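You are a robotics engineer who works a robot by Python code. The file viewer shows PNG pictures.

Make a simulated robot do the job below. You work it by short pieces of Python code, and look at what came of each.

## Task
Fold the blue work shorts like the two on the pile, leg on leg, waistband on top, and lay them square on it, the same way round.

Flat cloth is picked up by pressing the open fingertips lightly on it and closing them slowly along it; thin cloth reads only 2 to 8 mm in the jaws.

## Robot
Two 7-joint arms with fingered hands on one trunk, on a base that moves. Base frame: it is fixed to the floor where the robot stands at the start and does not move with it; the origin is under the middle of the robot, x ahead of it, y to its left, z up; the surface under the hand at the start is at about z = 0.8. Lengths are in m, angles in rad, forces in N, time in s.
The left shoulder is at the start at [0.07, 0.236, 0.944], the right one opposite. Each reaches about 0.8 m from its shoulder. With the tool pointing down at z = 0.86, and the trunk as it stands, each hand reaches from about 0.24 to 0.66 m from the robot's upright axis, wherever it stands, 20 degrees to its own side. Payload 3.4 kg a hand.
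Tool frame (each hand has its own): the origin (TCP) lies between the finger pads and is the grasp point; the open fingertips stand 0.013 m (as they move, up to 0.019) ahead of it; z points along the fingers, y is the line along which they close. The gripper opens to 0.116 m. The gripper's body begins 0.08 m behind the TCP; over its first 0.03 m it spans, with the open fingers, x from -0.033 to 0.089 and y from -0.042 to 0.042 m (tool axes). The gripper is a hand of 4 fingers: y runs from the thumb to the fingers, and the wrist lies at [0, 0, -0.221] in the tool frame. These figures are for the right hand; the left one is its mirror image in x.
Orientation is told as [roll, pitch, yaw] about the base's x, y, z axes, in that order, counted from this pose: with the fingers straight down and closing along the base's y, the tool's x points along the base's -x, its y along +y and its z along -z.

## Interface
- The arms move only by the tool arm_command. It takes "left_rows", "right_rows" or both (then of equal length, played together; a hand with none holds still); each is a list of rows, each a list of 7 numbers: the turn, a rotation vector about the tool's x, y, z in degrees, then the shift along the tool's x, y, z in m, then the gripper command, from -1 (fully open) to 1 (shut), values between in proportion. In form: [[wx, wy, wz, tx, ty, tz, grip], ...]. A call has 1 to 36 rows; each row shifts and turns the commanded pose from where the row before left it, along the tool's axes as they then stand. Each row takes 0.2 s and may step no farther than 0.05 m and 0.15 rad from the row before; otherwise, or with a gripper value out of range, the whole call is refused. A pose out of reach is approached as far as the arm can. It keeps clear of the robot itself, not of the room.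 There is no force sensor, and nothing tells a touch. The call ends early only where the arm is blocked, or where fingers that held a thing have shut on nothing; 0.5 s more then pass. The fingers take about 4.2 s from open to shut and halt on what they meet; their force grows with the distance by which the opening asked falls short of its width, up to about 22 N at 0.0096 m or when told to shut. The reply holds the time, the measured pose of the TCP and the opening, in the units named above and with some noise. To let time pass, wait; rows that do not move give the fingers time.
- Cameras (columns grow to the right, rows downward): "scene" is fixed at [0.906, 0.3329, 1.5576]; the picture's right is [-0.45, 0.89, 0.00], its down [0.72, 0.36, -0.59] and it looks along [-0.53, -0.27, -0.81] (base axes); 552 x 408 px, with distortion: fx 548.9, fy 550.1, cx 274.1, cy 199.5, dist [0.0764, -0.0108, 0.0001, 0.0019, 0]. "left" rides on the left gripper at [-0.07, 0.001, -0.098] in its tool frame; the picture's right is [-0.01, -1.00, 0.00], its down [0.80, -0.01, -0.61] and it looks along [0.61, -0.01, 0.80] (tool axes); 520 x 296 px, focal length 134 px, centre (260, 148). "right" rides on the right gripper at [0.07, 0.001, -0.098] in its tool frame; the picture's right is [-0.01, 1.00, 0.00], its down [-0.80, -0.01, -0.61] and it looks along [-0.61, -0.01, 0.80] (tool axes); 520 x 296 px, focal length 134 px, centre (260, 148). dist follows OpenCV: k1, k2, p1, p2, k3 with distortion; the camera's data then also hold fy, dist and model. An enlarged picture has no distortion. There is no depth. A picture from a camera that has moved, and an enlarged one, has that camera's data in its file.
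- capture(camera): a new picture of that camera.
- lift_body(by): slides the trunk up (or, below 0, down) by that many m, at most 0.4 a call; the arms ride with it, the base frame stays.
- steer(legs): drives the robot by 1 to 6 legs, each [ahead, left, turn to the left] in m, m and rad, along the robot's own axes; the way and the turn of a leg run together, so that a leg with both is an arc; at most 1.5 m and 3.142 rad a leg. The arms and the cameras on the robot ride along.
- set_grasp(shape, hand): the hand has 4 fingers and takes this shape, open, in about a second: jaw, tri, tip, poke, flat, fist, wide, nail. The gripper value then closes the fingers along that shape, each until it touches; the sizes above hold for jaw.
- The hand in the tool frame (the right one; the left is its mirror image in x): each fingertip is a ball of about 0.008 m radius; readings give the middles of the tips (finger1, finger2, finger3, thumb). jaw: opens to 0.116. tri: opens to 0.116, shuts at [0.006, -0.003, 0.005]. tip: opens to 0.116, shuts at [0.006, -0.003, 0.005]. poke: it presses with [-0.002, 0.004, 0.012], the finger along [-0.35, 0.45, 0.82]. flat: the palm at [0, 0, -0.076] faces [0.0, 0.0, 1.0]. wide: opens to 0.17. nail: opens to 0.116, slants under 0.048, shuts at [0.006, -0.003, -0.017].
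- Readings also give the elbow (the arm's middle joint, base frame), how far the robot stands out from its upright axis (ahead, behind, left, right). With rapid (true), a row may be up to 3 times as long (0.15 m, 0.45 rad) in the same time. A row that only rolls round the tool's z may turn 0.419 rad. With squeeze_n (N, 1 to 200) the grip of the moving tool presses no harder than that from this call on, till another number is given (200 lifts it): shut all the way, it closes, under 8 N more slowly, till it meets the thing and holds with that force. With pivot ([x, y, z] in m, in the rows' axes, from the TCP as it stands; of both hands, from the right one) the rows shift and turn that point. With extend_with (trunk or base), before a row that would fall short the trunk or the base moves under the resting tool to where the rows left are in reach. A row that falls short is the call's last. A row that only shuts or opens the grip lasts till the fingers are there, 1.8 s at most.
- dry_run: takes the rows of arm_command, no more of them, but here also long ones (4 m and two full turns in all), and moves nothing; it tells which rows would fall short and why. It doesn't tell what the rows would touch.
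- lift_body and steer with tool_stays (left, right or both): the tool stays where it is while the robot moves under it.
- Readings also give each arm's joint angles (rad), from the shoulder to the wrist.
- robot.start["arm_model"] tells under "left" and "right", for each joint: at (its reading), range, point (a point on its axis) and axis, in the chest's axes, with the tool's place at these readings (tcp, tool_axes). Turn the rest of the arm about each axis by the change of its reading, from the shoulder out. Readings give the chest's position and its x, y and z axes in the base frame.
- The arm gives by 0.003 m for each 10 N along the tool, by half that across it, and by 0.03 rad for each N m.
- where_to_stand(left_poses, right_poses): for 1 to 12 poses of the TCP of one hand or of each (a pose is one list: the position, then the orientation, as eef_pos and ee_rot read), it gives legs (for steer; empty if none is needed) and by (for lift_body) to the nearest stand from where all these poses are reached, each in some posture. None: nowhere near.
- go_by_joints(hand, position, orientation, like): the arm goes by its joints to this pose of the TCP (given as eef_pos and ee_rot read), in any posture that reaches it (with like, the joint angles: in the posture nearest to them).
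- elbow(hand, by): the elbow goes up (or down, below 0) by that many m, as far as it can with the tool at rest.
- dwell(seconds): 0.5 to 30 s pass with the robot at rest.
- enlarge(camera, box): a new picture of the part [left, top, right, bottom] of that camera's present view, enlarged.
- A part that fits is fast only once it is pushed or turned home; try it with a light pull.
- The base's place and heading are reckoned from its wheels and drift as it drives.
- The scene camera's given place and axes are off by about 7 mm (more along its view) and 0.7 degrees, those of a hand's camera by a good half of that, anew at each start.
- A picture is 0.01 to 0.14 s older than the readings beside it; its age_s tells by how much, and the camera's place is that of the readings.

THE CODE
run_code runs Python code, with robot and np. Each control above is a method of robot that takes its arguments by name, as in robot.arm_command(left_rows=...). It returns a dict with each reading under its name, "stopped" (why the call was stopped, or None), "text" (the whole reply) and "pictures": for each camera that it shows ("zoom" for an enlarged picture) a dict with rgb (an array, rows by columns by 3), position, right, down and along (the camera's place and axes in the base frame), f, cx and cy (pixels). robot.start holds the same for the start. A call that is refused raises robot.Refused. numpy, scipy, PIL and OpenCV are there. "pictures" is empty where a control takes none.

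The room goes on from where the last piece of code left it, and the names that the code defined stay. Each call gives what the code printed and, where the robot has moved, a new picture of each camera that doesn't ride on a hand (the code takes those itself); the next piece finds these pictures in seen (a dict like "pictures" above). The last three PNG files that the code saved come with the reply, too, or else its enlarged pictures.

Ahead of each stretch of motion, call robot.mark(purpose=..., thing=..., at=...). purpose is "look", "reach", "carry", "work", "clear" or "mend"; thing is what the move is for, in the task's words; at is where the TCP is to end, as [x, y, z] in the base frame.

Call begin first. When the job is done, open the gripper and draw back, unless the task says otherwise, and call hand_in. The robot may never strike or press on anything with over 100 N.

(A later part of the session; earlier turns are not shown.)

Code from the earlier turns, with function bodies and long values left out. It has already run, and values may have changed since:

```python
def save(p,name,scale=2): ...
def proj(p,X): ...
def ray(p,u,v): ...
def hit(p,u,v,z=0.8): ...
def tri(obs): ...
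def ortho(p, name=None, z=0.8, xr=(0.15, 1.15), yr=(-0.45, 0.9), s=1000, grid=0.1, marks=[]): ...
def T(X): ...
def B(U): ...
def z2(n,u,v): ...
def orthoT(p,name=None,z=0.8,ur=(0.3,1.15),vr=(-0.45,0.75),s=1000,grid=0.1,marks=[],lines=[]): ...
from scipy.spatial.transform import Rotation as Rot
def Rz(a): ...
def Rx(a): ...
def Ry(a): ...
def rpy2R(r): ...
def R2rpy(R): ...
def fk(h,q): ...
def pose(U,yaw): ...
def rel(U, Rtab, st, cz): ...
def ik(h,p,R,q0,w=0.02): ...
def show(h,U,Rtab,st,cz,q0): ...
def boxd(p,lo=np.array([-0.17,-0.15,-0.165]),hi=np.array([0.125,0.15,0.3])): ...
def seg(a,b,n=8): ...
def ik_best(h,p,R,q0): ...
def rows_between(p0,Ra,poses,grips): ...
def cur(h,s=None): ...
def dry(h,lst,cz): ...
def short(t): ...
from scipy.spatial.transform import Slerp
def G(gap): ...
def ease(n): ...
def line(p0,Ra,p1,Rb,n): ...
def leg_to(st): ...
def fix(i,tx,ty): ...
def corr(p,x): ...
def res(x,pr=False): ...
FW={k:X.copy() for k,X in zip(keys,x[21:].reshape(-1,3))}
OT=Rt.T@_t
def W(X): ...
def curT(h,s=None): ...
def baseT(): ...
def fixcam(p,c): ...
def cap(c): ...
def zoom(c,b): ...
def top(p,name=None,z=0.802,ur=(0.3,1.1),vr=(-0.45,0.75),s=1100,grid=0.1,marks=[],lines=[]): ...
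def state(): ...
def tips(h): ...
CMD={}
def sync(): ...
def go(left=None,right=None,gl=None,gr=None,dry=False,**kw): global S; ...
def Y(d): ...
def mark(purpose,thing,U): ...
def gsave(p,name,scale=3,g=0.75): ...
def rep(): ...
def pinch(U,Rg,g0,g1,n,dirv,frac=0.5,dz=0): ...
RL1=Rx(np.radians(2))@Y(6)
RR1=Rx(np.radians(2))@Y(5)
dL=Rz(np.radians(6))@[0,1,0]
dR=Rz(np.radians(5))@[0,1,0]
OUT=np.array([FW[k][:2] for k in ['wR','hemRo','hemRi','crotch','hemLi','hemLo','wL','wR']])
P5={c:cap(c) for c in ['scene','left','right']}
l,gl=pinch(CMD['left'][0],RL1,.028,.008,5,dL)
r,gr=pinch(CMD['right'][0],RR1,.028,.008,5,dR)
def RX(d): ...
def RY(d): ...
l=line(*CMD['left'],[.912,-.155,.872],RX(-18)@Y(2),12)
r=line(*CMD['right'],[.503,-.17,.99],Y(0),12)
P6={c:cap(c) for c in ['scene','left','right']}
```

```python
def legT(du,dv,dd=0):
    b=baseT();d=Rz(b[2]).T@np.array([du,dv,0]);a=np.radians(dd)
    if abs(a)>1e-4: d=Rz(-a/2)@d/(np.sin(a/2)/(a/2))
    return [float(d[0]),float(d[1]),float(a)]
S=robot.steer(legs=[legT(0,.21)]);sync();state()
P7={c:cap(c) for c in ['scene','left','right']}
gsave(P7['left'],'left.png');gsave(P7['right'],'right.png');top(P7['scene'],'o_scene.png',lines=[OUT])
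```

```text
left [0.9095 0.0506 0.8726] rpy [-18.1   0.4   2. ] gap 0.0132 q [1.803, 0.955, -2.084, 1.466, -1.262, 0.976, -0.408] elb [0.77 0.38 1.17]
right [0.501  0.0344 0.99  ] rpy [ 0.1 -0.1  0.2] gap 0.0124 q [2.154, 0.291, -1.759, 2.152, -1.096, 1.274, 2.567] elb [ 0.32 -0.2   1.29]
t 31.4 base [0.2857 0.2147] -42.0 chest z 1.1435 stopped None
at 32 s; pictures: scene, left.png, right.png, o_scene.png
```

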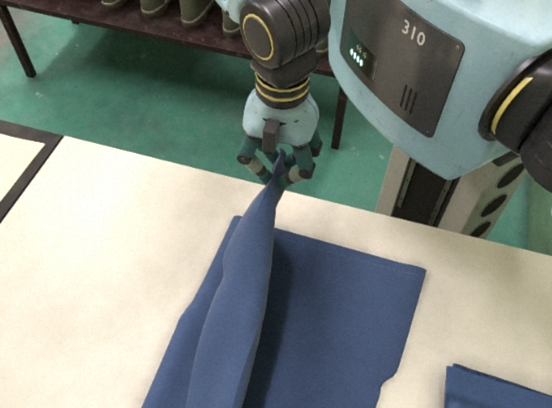

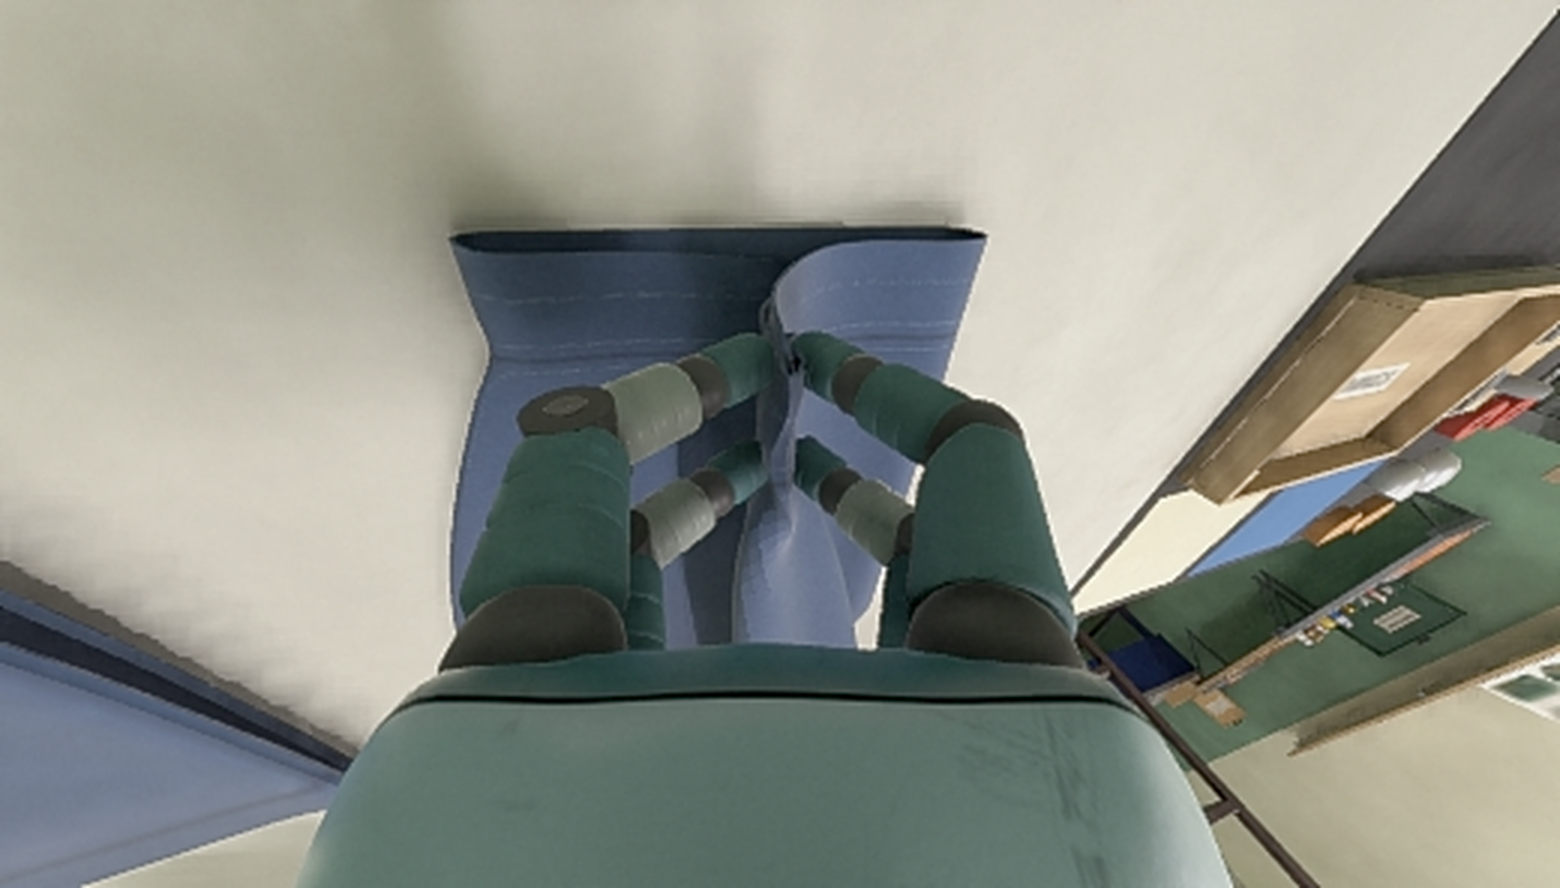

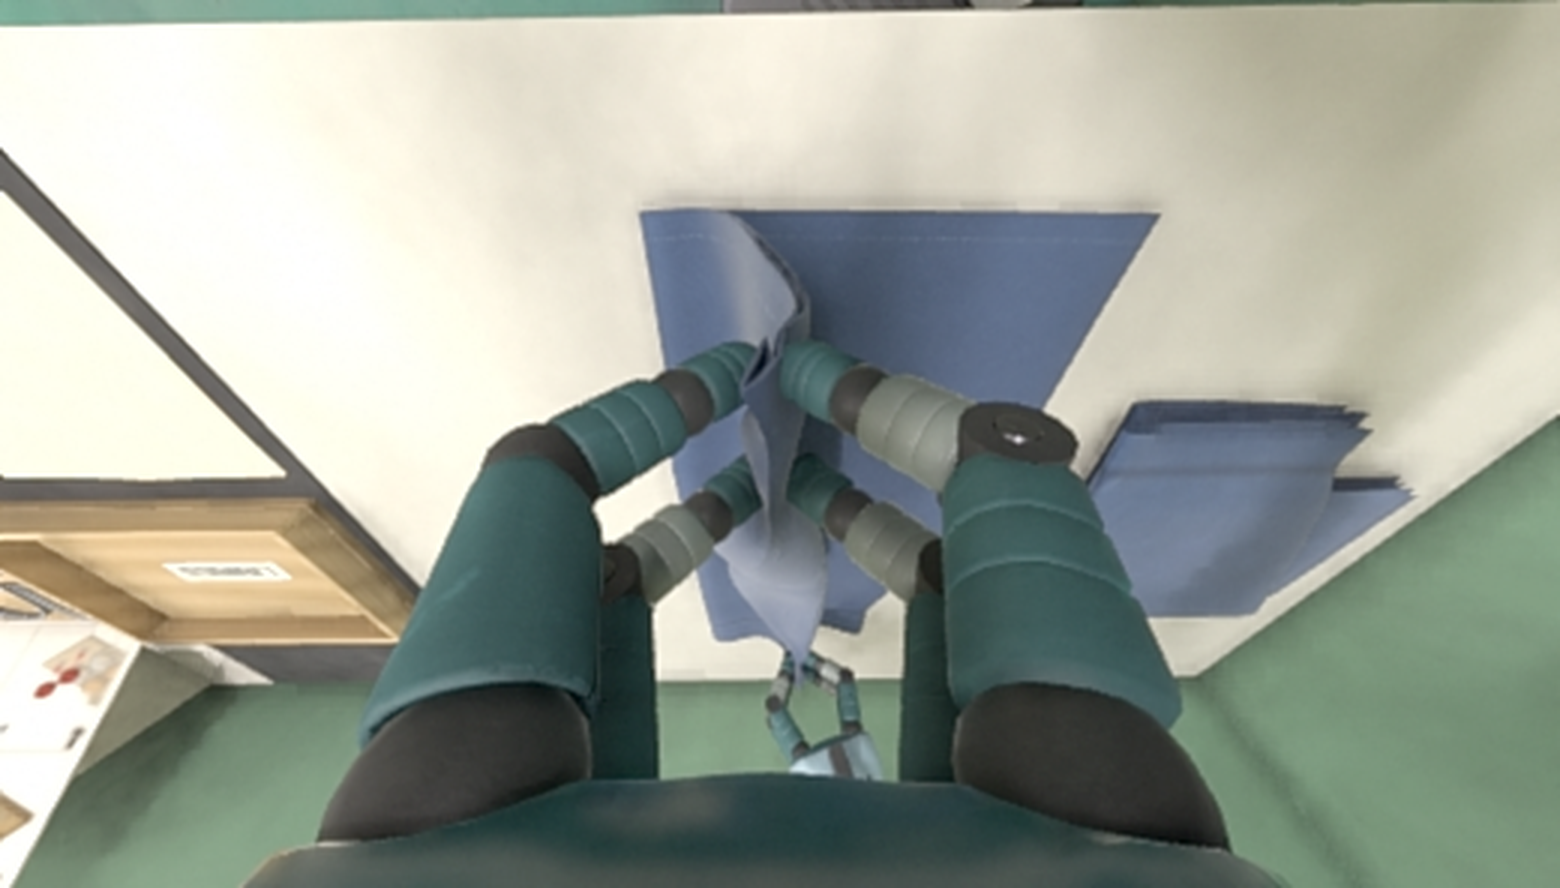

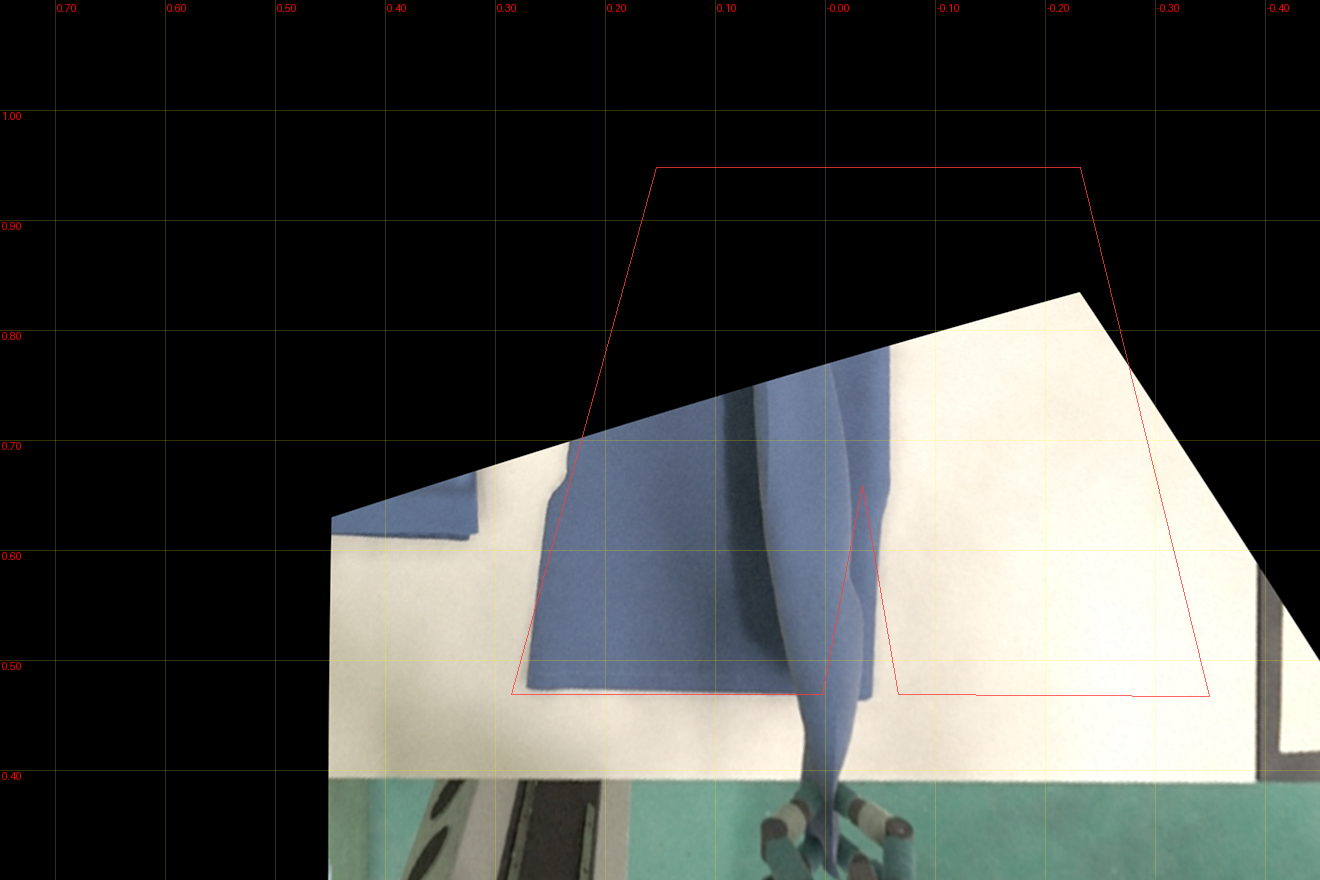

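```python
print(go(right=line(*CMD['right'],[.5,.23,.83],RX(-25)@Y(-5),4),dry=True).split('\n')[0])
S=robot.steer(legs=[legT(-.015,.115)],tool_stays='both');sync();state()
P8={c:cap(c) for c in ['scene','left','right']}
top(P8['left'],'o_left.png',lines=[OUT],ur=(.6,1.05),vr=(-.2,.5),s=2000,grid=.05);top(P8['right'],'o_right.png',lines=[OUT],ur=(.35,.95),vr=(-.15,.7),s=1700,grid=.05)
```

```text
right hand would fall short: row 2, 3, 4 (row 2: the arm would meet the robot's body; short by 0.017 m and 0.035 rad; no clear posture reaches the last pose from here; it does with the base -0.141 m ahead and 0.141 to the left; with extend_with the robot looks for a place from which the rows are in reach)
left [0.9117 0.0496 0.8725] rpy [-18.    0.5   2.2] gap 0.0132 q [1.641, 0.508, -1.962, 0.908, -1.136, 1.051, -0.504] elb [0.75 0.37 1.15]
right [0.5031 0.0323 0.9894] rpy [0.2 0.  0.4] gap 0.0124 q [2.105, 0.564, -1.868, 2.07, -1.173, 1.368, 2.231] elb [ 0.25 -0.13  1.26]
t 34.8 base [0.2743 0.3244] -41.7 chest z 1.1435 stopped None
at 35 s; pictures: scene, o_left.png, o_right.png
```

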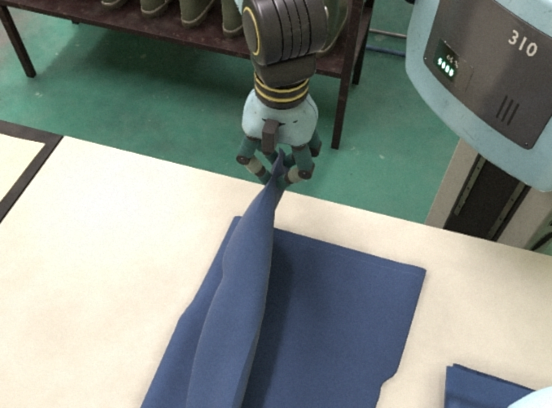

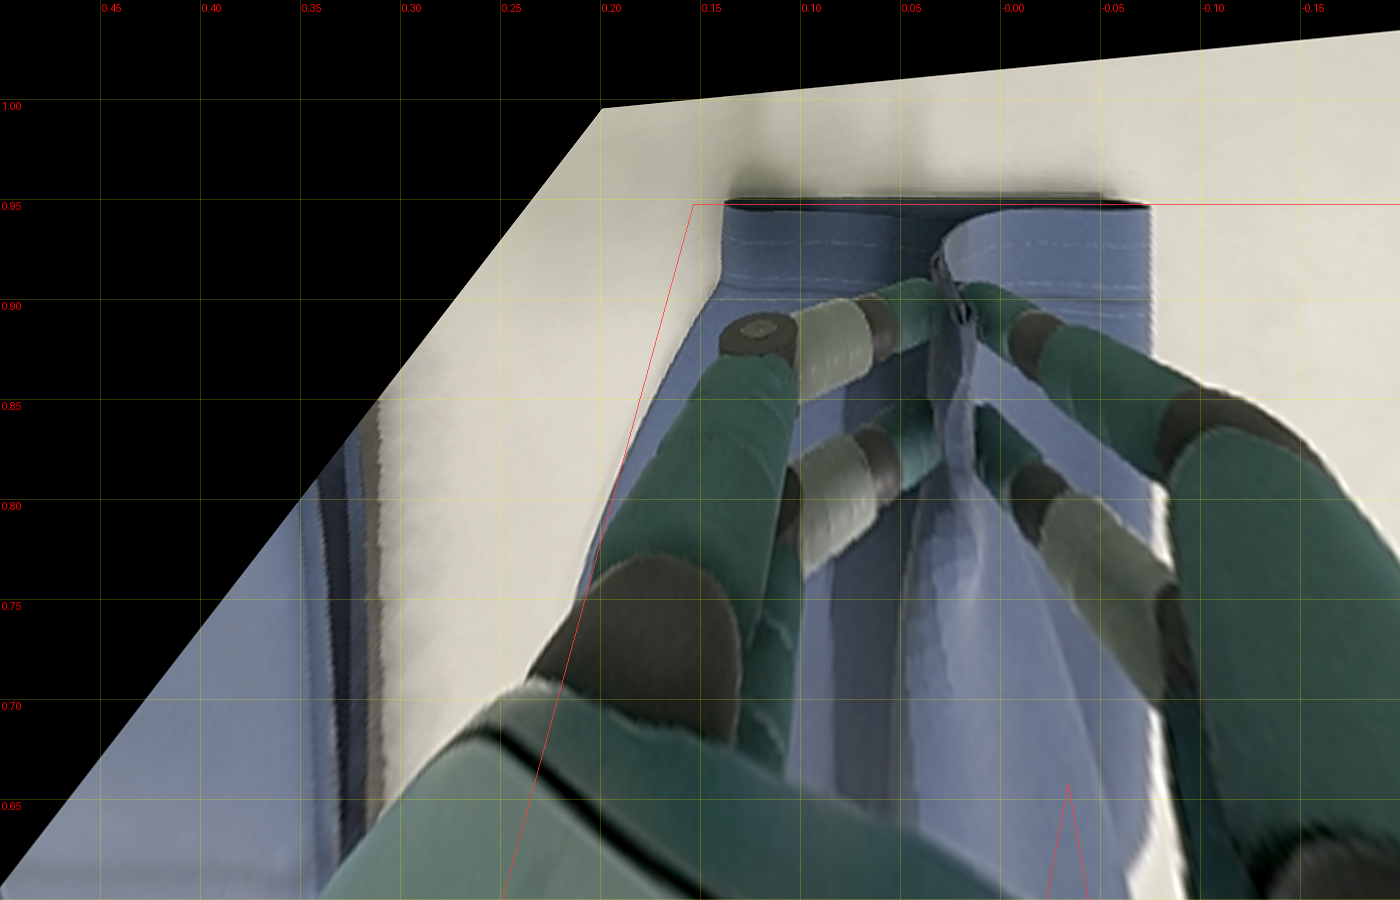

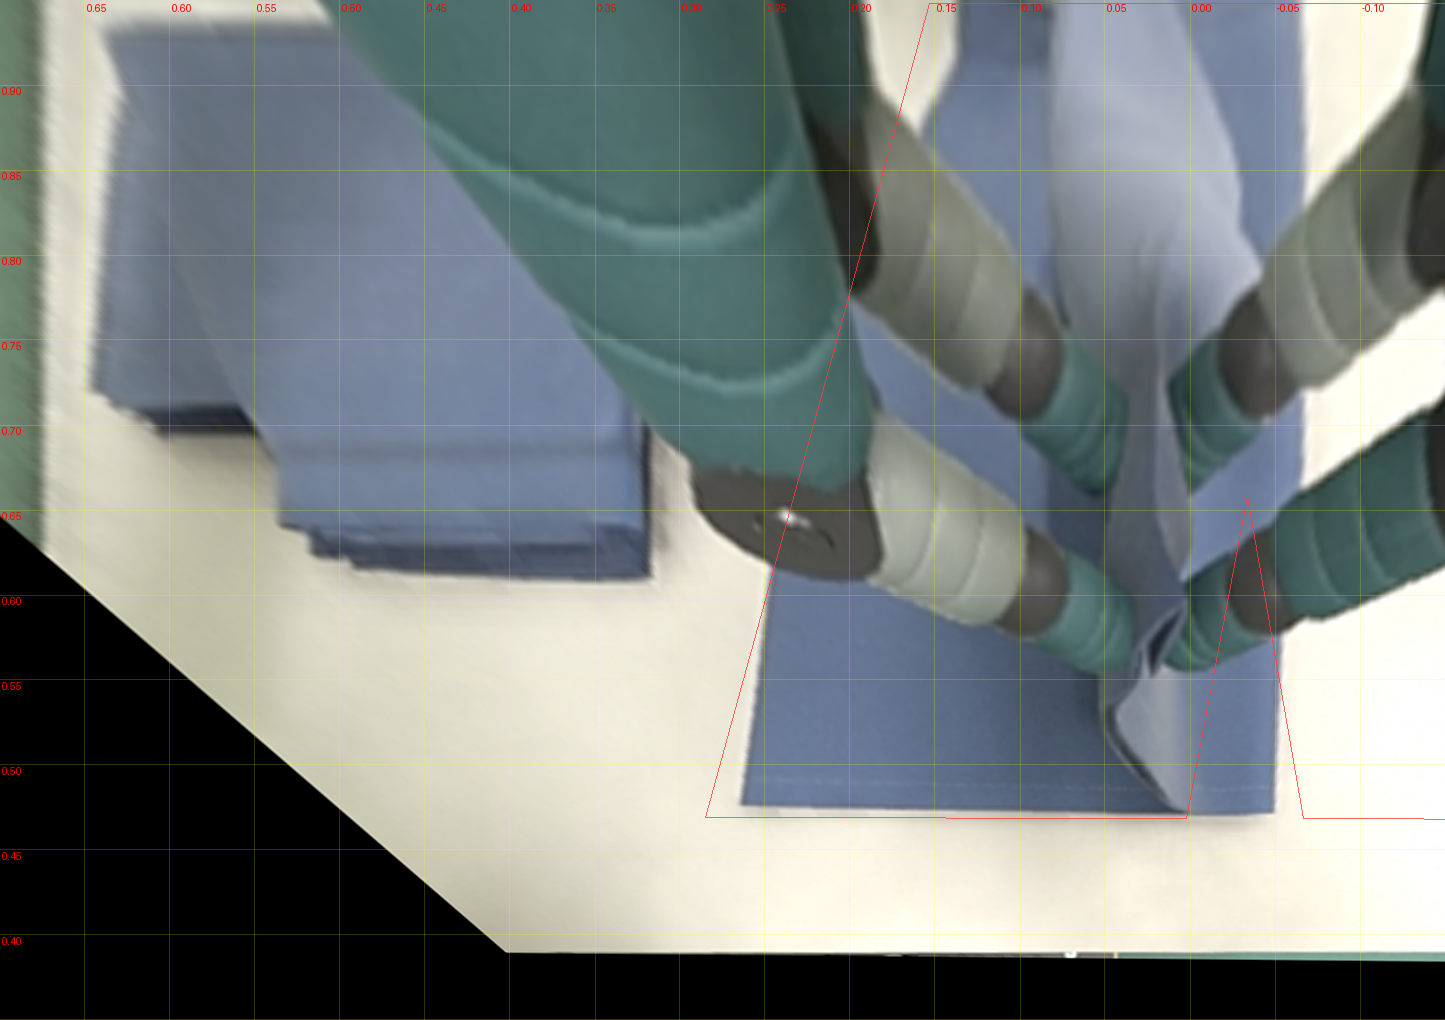

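```python
OT=OT+np.array([-.001,.007,0]);sync()
def spline(p0,Ra,via,n):
    # via: list of (p,R); smooth curve through them, eased in time
    from scipy.interpolate import CubicSpline
    Ps=np.array([p0]+[v[0] for v in via],float);Rs=Rot.from_matrix([Ra]+[v[1] for v in via])
    d=np.r_[0,np.cumsum(np.linalg.norm(np.diff(Ps,axis=0),axis=1)+1e-4)];d/=d[-1]
    cs=CubicSpline(d,Ps,bc_type='natural');sl=Slerp(d,Rs)
    return [(cs(t),sl(min(t,1)).as_matrix()) for t in ease(n)]
for roll in [-20,-30,-40]:
    l=line(*CMD['left'],[.917,.082,.835],RX(roll-10)@Y(-5),12)
    r=spline(*CMD['right'],[([.504,.14,.92],RX(roll/2)@Y(-3)),([.506,.205,.835],RX(roll)@Y(-6))],12)
    l+=[(np.array([.917,.087,.824]),l[-1][1]),(np.array([.917,.16,.83]),l[-1][1]),(np.array([.917,.17,.9]),l[-1][1])]
    r+=[(np.array([.506,.213,.824]),r[-1][1]),(np.array([.506,.25,.83]),RX(roll/2)@Y(-6)),(np.array([.506,.28,.84]),Y(-6))]
    print(roll,[t[:330] for t in go(l,r,dry=True).split('\n') if 'fingertips' not in t])
```

```text
-20 ['every row is in reach']
-30 ['every row is in reach']
-40 ['right hand would fall short: row 10, 11, 12, 13, 14 (row 10: joint 6, 7 at its end (1 is at the shoulder); short by 0.01 m and 0.035 rad; another posture of the arm reaches the last pose; with extend_with the robot looks for a place from which the rows are in reach)']
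at 35 s; pictures: scene
```

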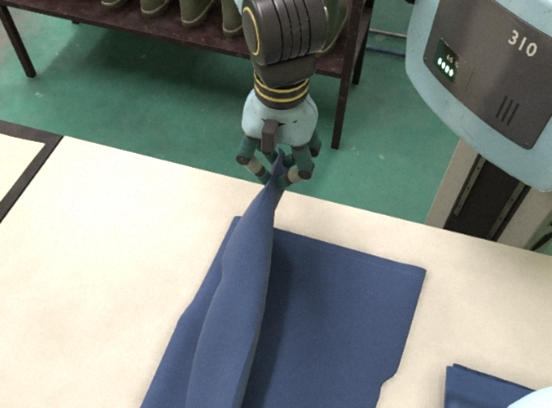

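```python
l=line(*CMD['left'],[.917,.082,.835],RX(-28)@Y(-5),14)
r=spline(*CMD['right'],[([.504,.135,.92],RX(-12)@Y(-3)),([.506,.203,.835],RX(-25)@Y(-6))],14)
go(l,r);state()
P9={c:cap(c) for c in ['scene','left','right']}
top(P9['left'],'o_left.png',z=.808,ur=(.7,1.0),vr=(-.15,.3),s=3000,grid=.05,marks=tips('left'));gsave(P9['right'],'right.png');top(P9['scene'],'o_scene.png',z=.806,ur=(.38,.8),vr=(-.15,.45),s=2200,grid=.05)
```

```text
left [0.917  0.0825 0.8345] rpy [-27.9  -2.2  -4.2] gap 0.0132 q [1.534, 0.707, -1.902, 1.087, -1.129, 0.824, -0.717] elb [0.76 0.43 1.13]
right [0.5059 0.2035 0.8351] rpy [-24.9  -2.6  -5.3] gap 0.0124 q [1.295, -0.213, -1.782, 1.834, -1.974, 1.927, 3.014] elb [0.41 0.01 1.07]
t 39.0 base [0.2733 0.3313] -41.7 chest z 1.1437 stopped None
at 39 s; pictures: scene, o_left.png, right.png, o_scene.png
```

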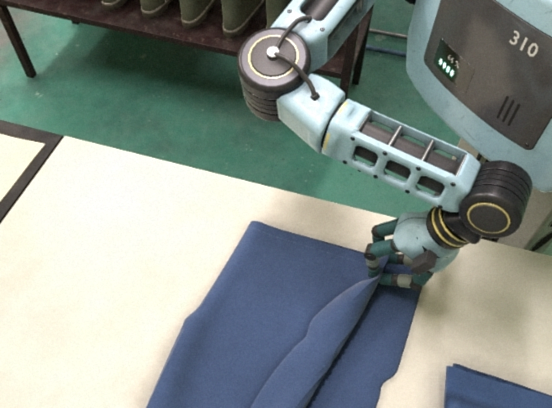

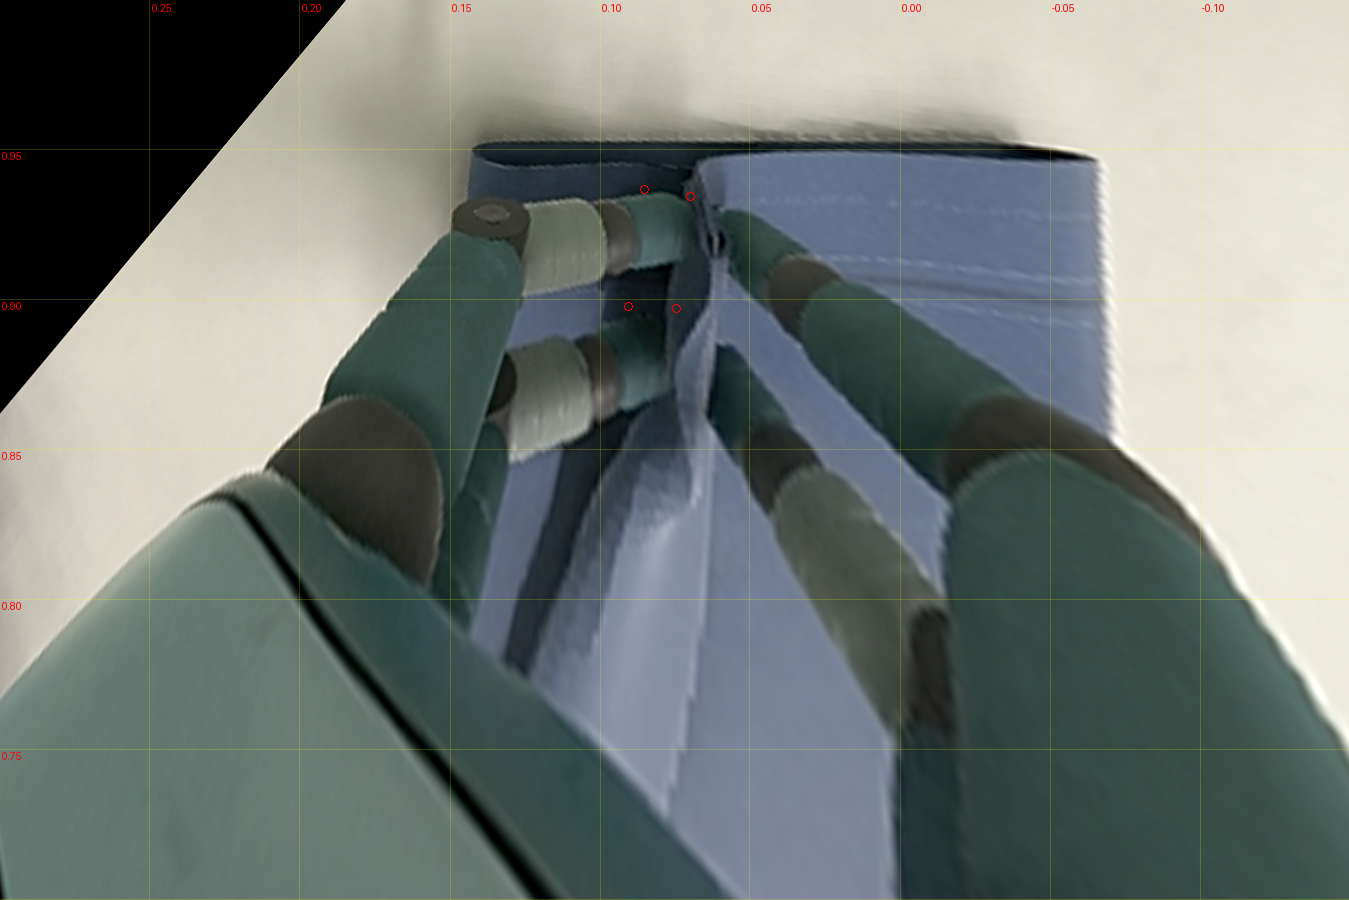

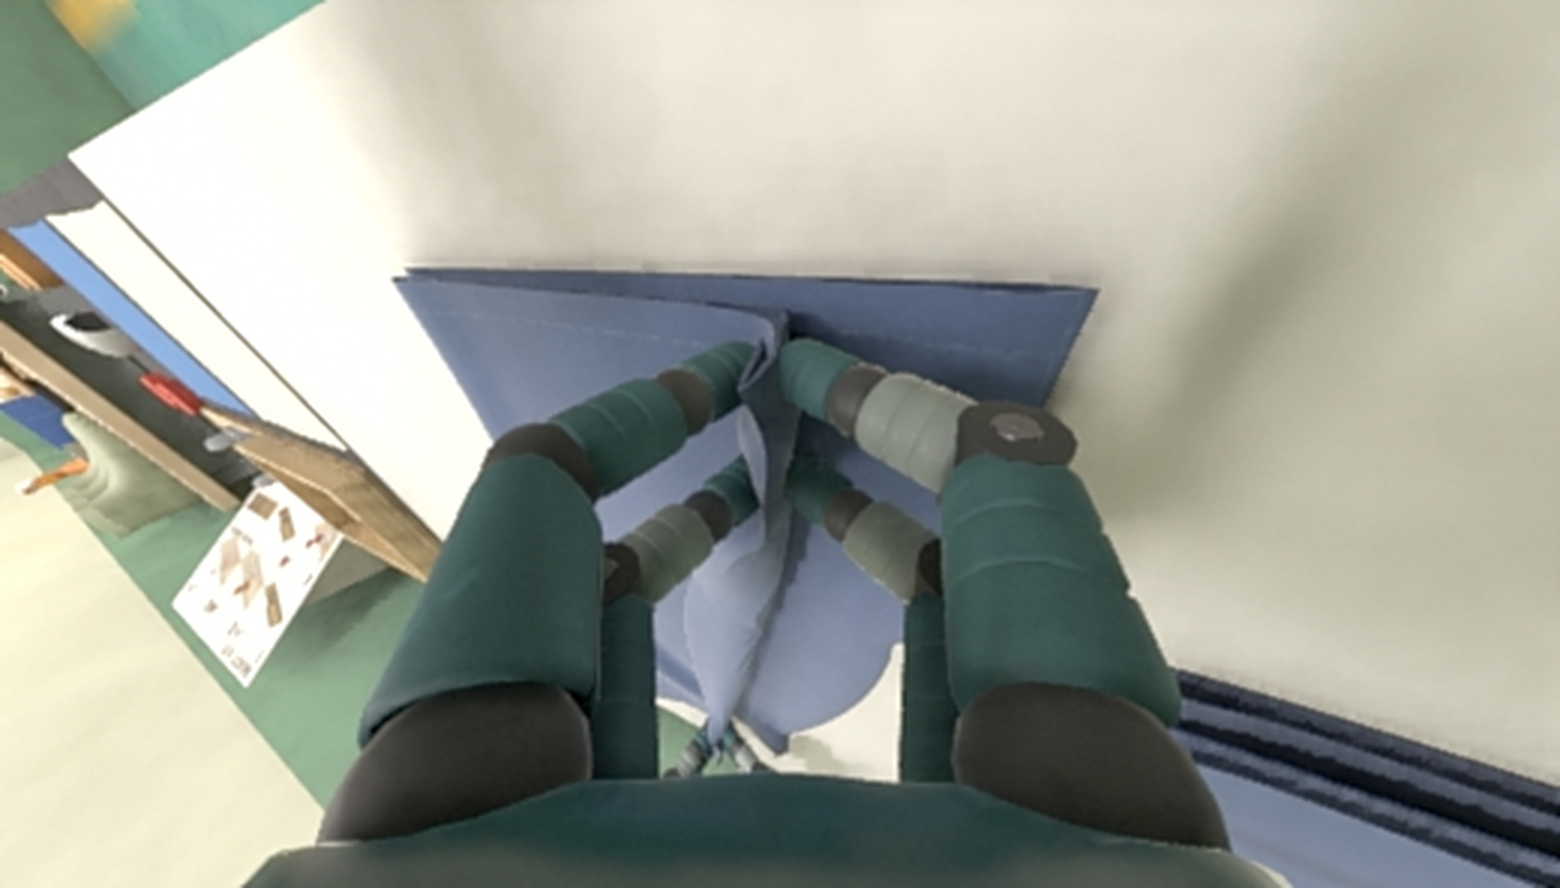

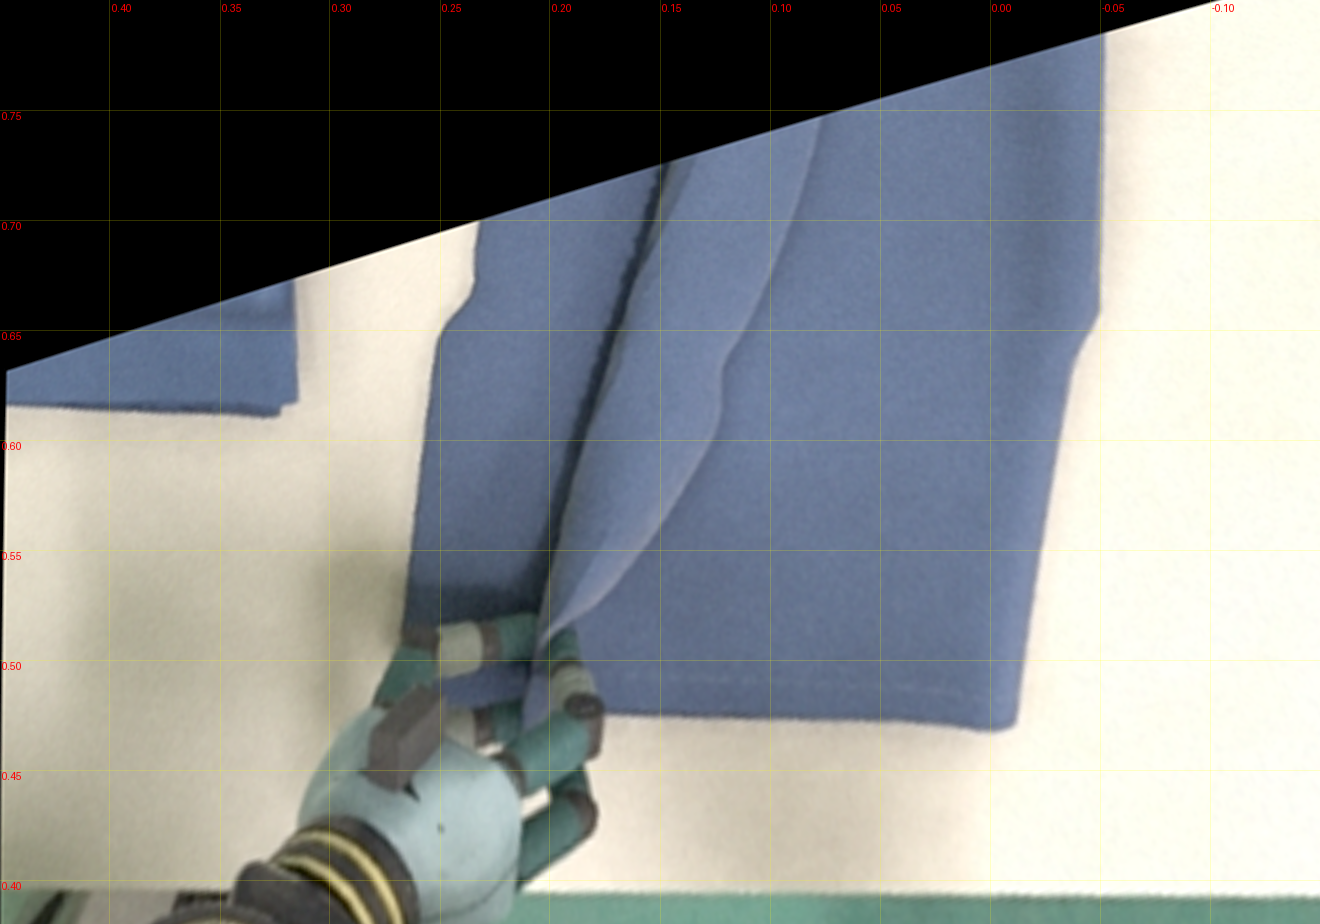

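```python
n=9
l=spline(*CMD['left'],[([.917,.090,.827],RX(-20)@Y(-5)),([.917,.112,.828],RX(-8)@Y(-5))],n)
r=spline(*CMD['right'],[([.505,.211,.827],RX(-17)@Y(-5)),([.504,.232,.827],RX(-6)@Y(-4))],n)
gs=[1,1]+[G(g) for g in np.linspace(.012,.04,n-2)]
print(go(l,r,gs,gs,dry=True).split('\n')[0])
go(l,r,gs,gs);state()
P10={c:cap(c) for c in ['scene','left','right']}
gsave(zoom('left',[150,70,370,220]),'left.png');gsave(zoom('right',[150,70,370,260]),'right.png');top(P10['scene'],'o_scene.png',z=.806,ur=(.38,.8),vr=(-.15,.45),s=2200,grid=.05)
```

```text
every row is in reach
left [0.9169 0.1131 0.8281] rpy [-8.2 -0.6 -4.8] gap 0.039 q [1.595, 0.536, -2.012, 0.911, -1.203, 1.122, -0.63] elb [0.75 0.39 1.14]
right [0.504  0.2325 0.8266] rpy [-6.1 -0.5 -4. ] gap 0.0396 q [1.222, -0.052, -1.691, 1.936, -1.969, 1.707, 2.909] elb [ 0.39 -0.03  1.05]
t 41.7 base [0.2733 0.3313] -41.7 chest z 1.1437 stopped None
at 42 s; pictures: scene, left.png, right.png, o_scene.png
```

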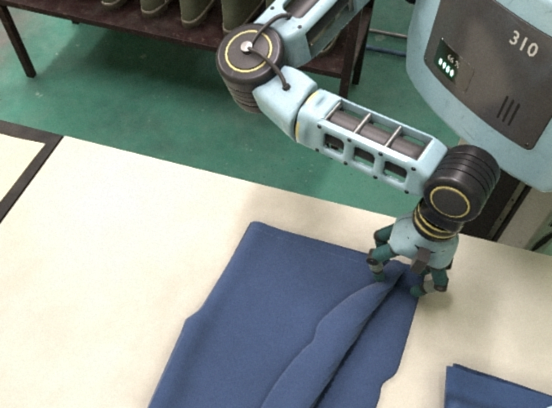

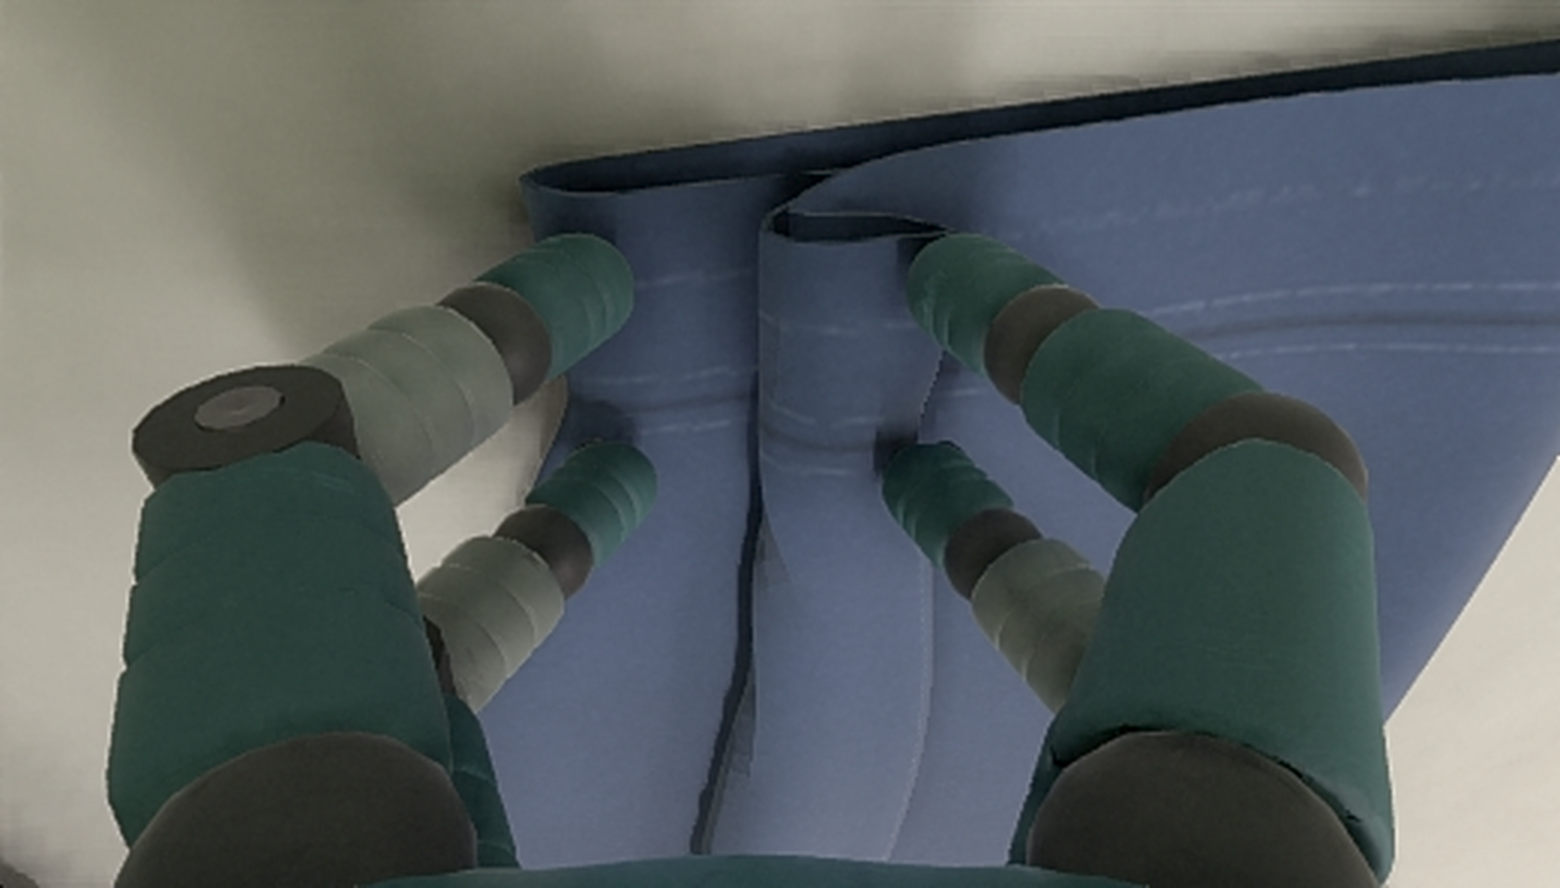

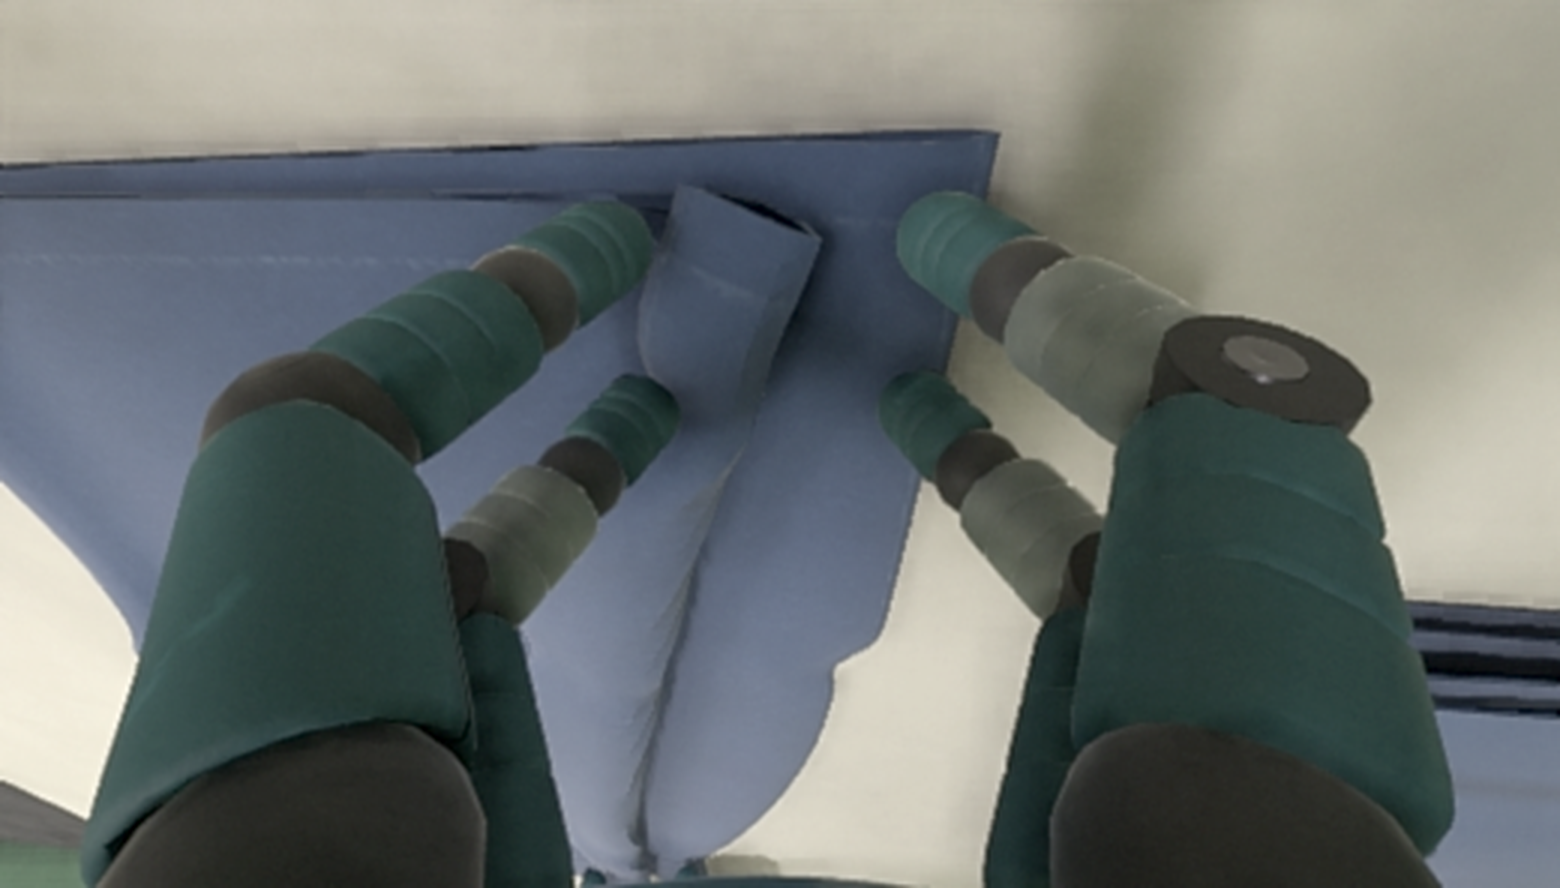

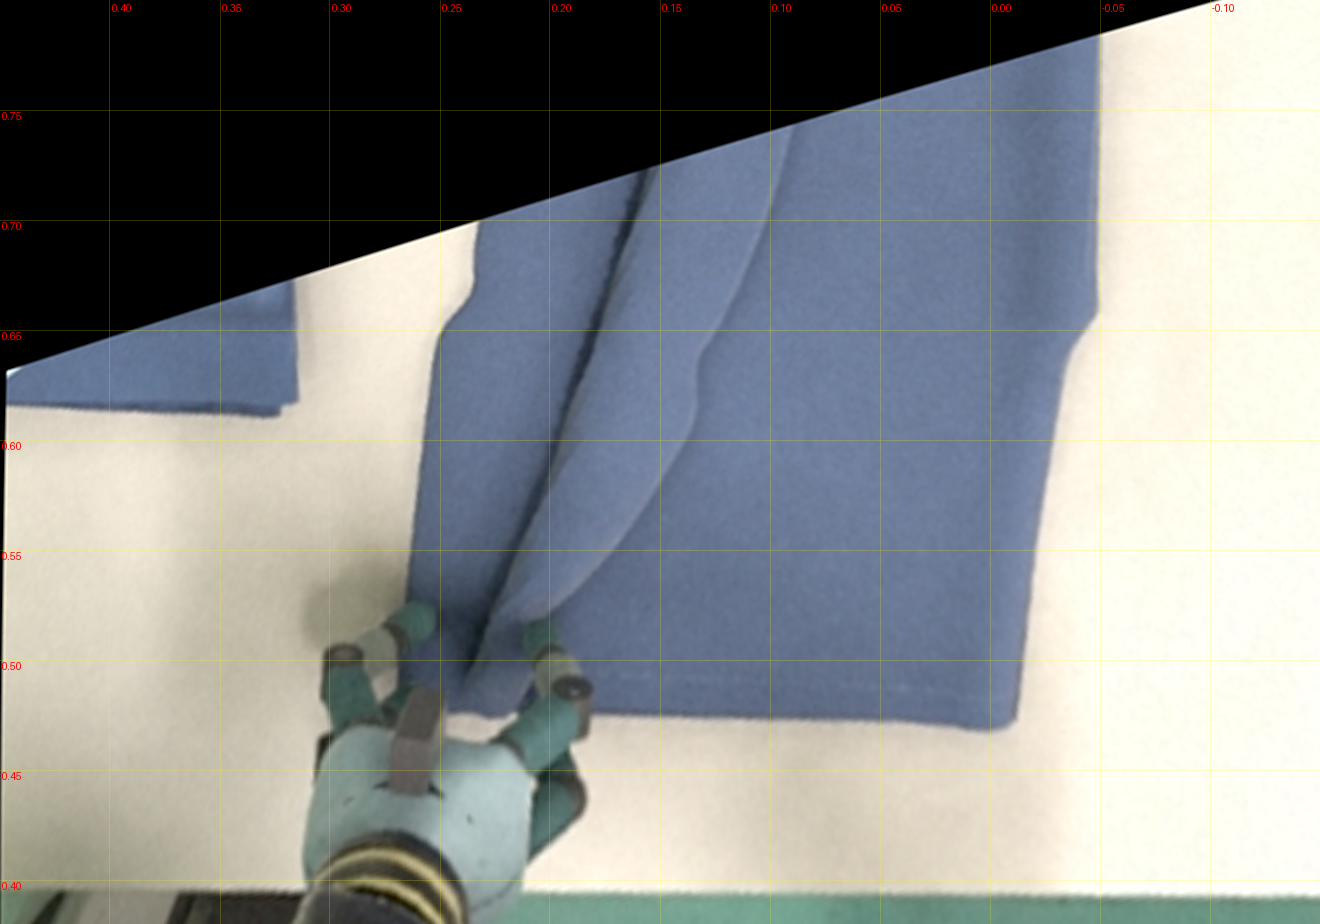

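```python
n=10
l=spline(*CMD['left'],[([.917,.135,.827],RX(2)@Y(-4)),([.917,.172,.829],RX(5)@Y(-4))],n)
r=spline(*CMD['right'],[([.503,.255,.826],RX(3)@Y(-4)),([.502,.292,.828],RX(6)@Y(-4))],n)
t=go(l,r,dry=True).split('\n')[0];print(t)
if t.startswith('every'):
    go(l,r);state()
    P11={c:cap(c) for c in ['scene','left','right']}
    gsave(zoom('left',[150,70,370,220]),'left.png');gsave(zoom('right',[150,70,370,260]),'right.png');top(P11['scene'],'o_scene.png',z=.806,ur=(.38,.8),vr=(-.15,.45),s=2200,grid=.05)
```

```text
every row is in reach
left [0.9169 0.1725 0.8293] rpy [ 4.6  0.5 -4.1] gap 0.0402 q [1.648, 0.562, -2.098, 0.965, -1.265, 1.286, -0.574] elb [0.75 0.39 1.15]
right [0.502  0.2921 0.8276] rpy [ 5.7  0.2 -4. ] gap 0.0398 q [1.134, -0.089, -1.655, 1.92, -1.97, 1.585, 2.915] elb [ 0.38 -0.01  1.03]
t 44.1 base [0.2733 0.3313] -41.7 chest z 1.1437 stopped None
at 45 s; pictures: scene, left.png, right.png, o_scene.png
```

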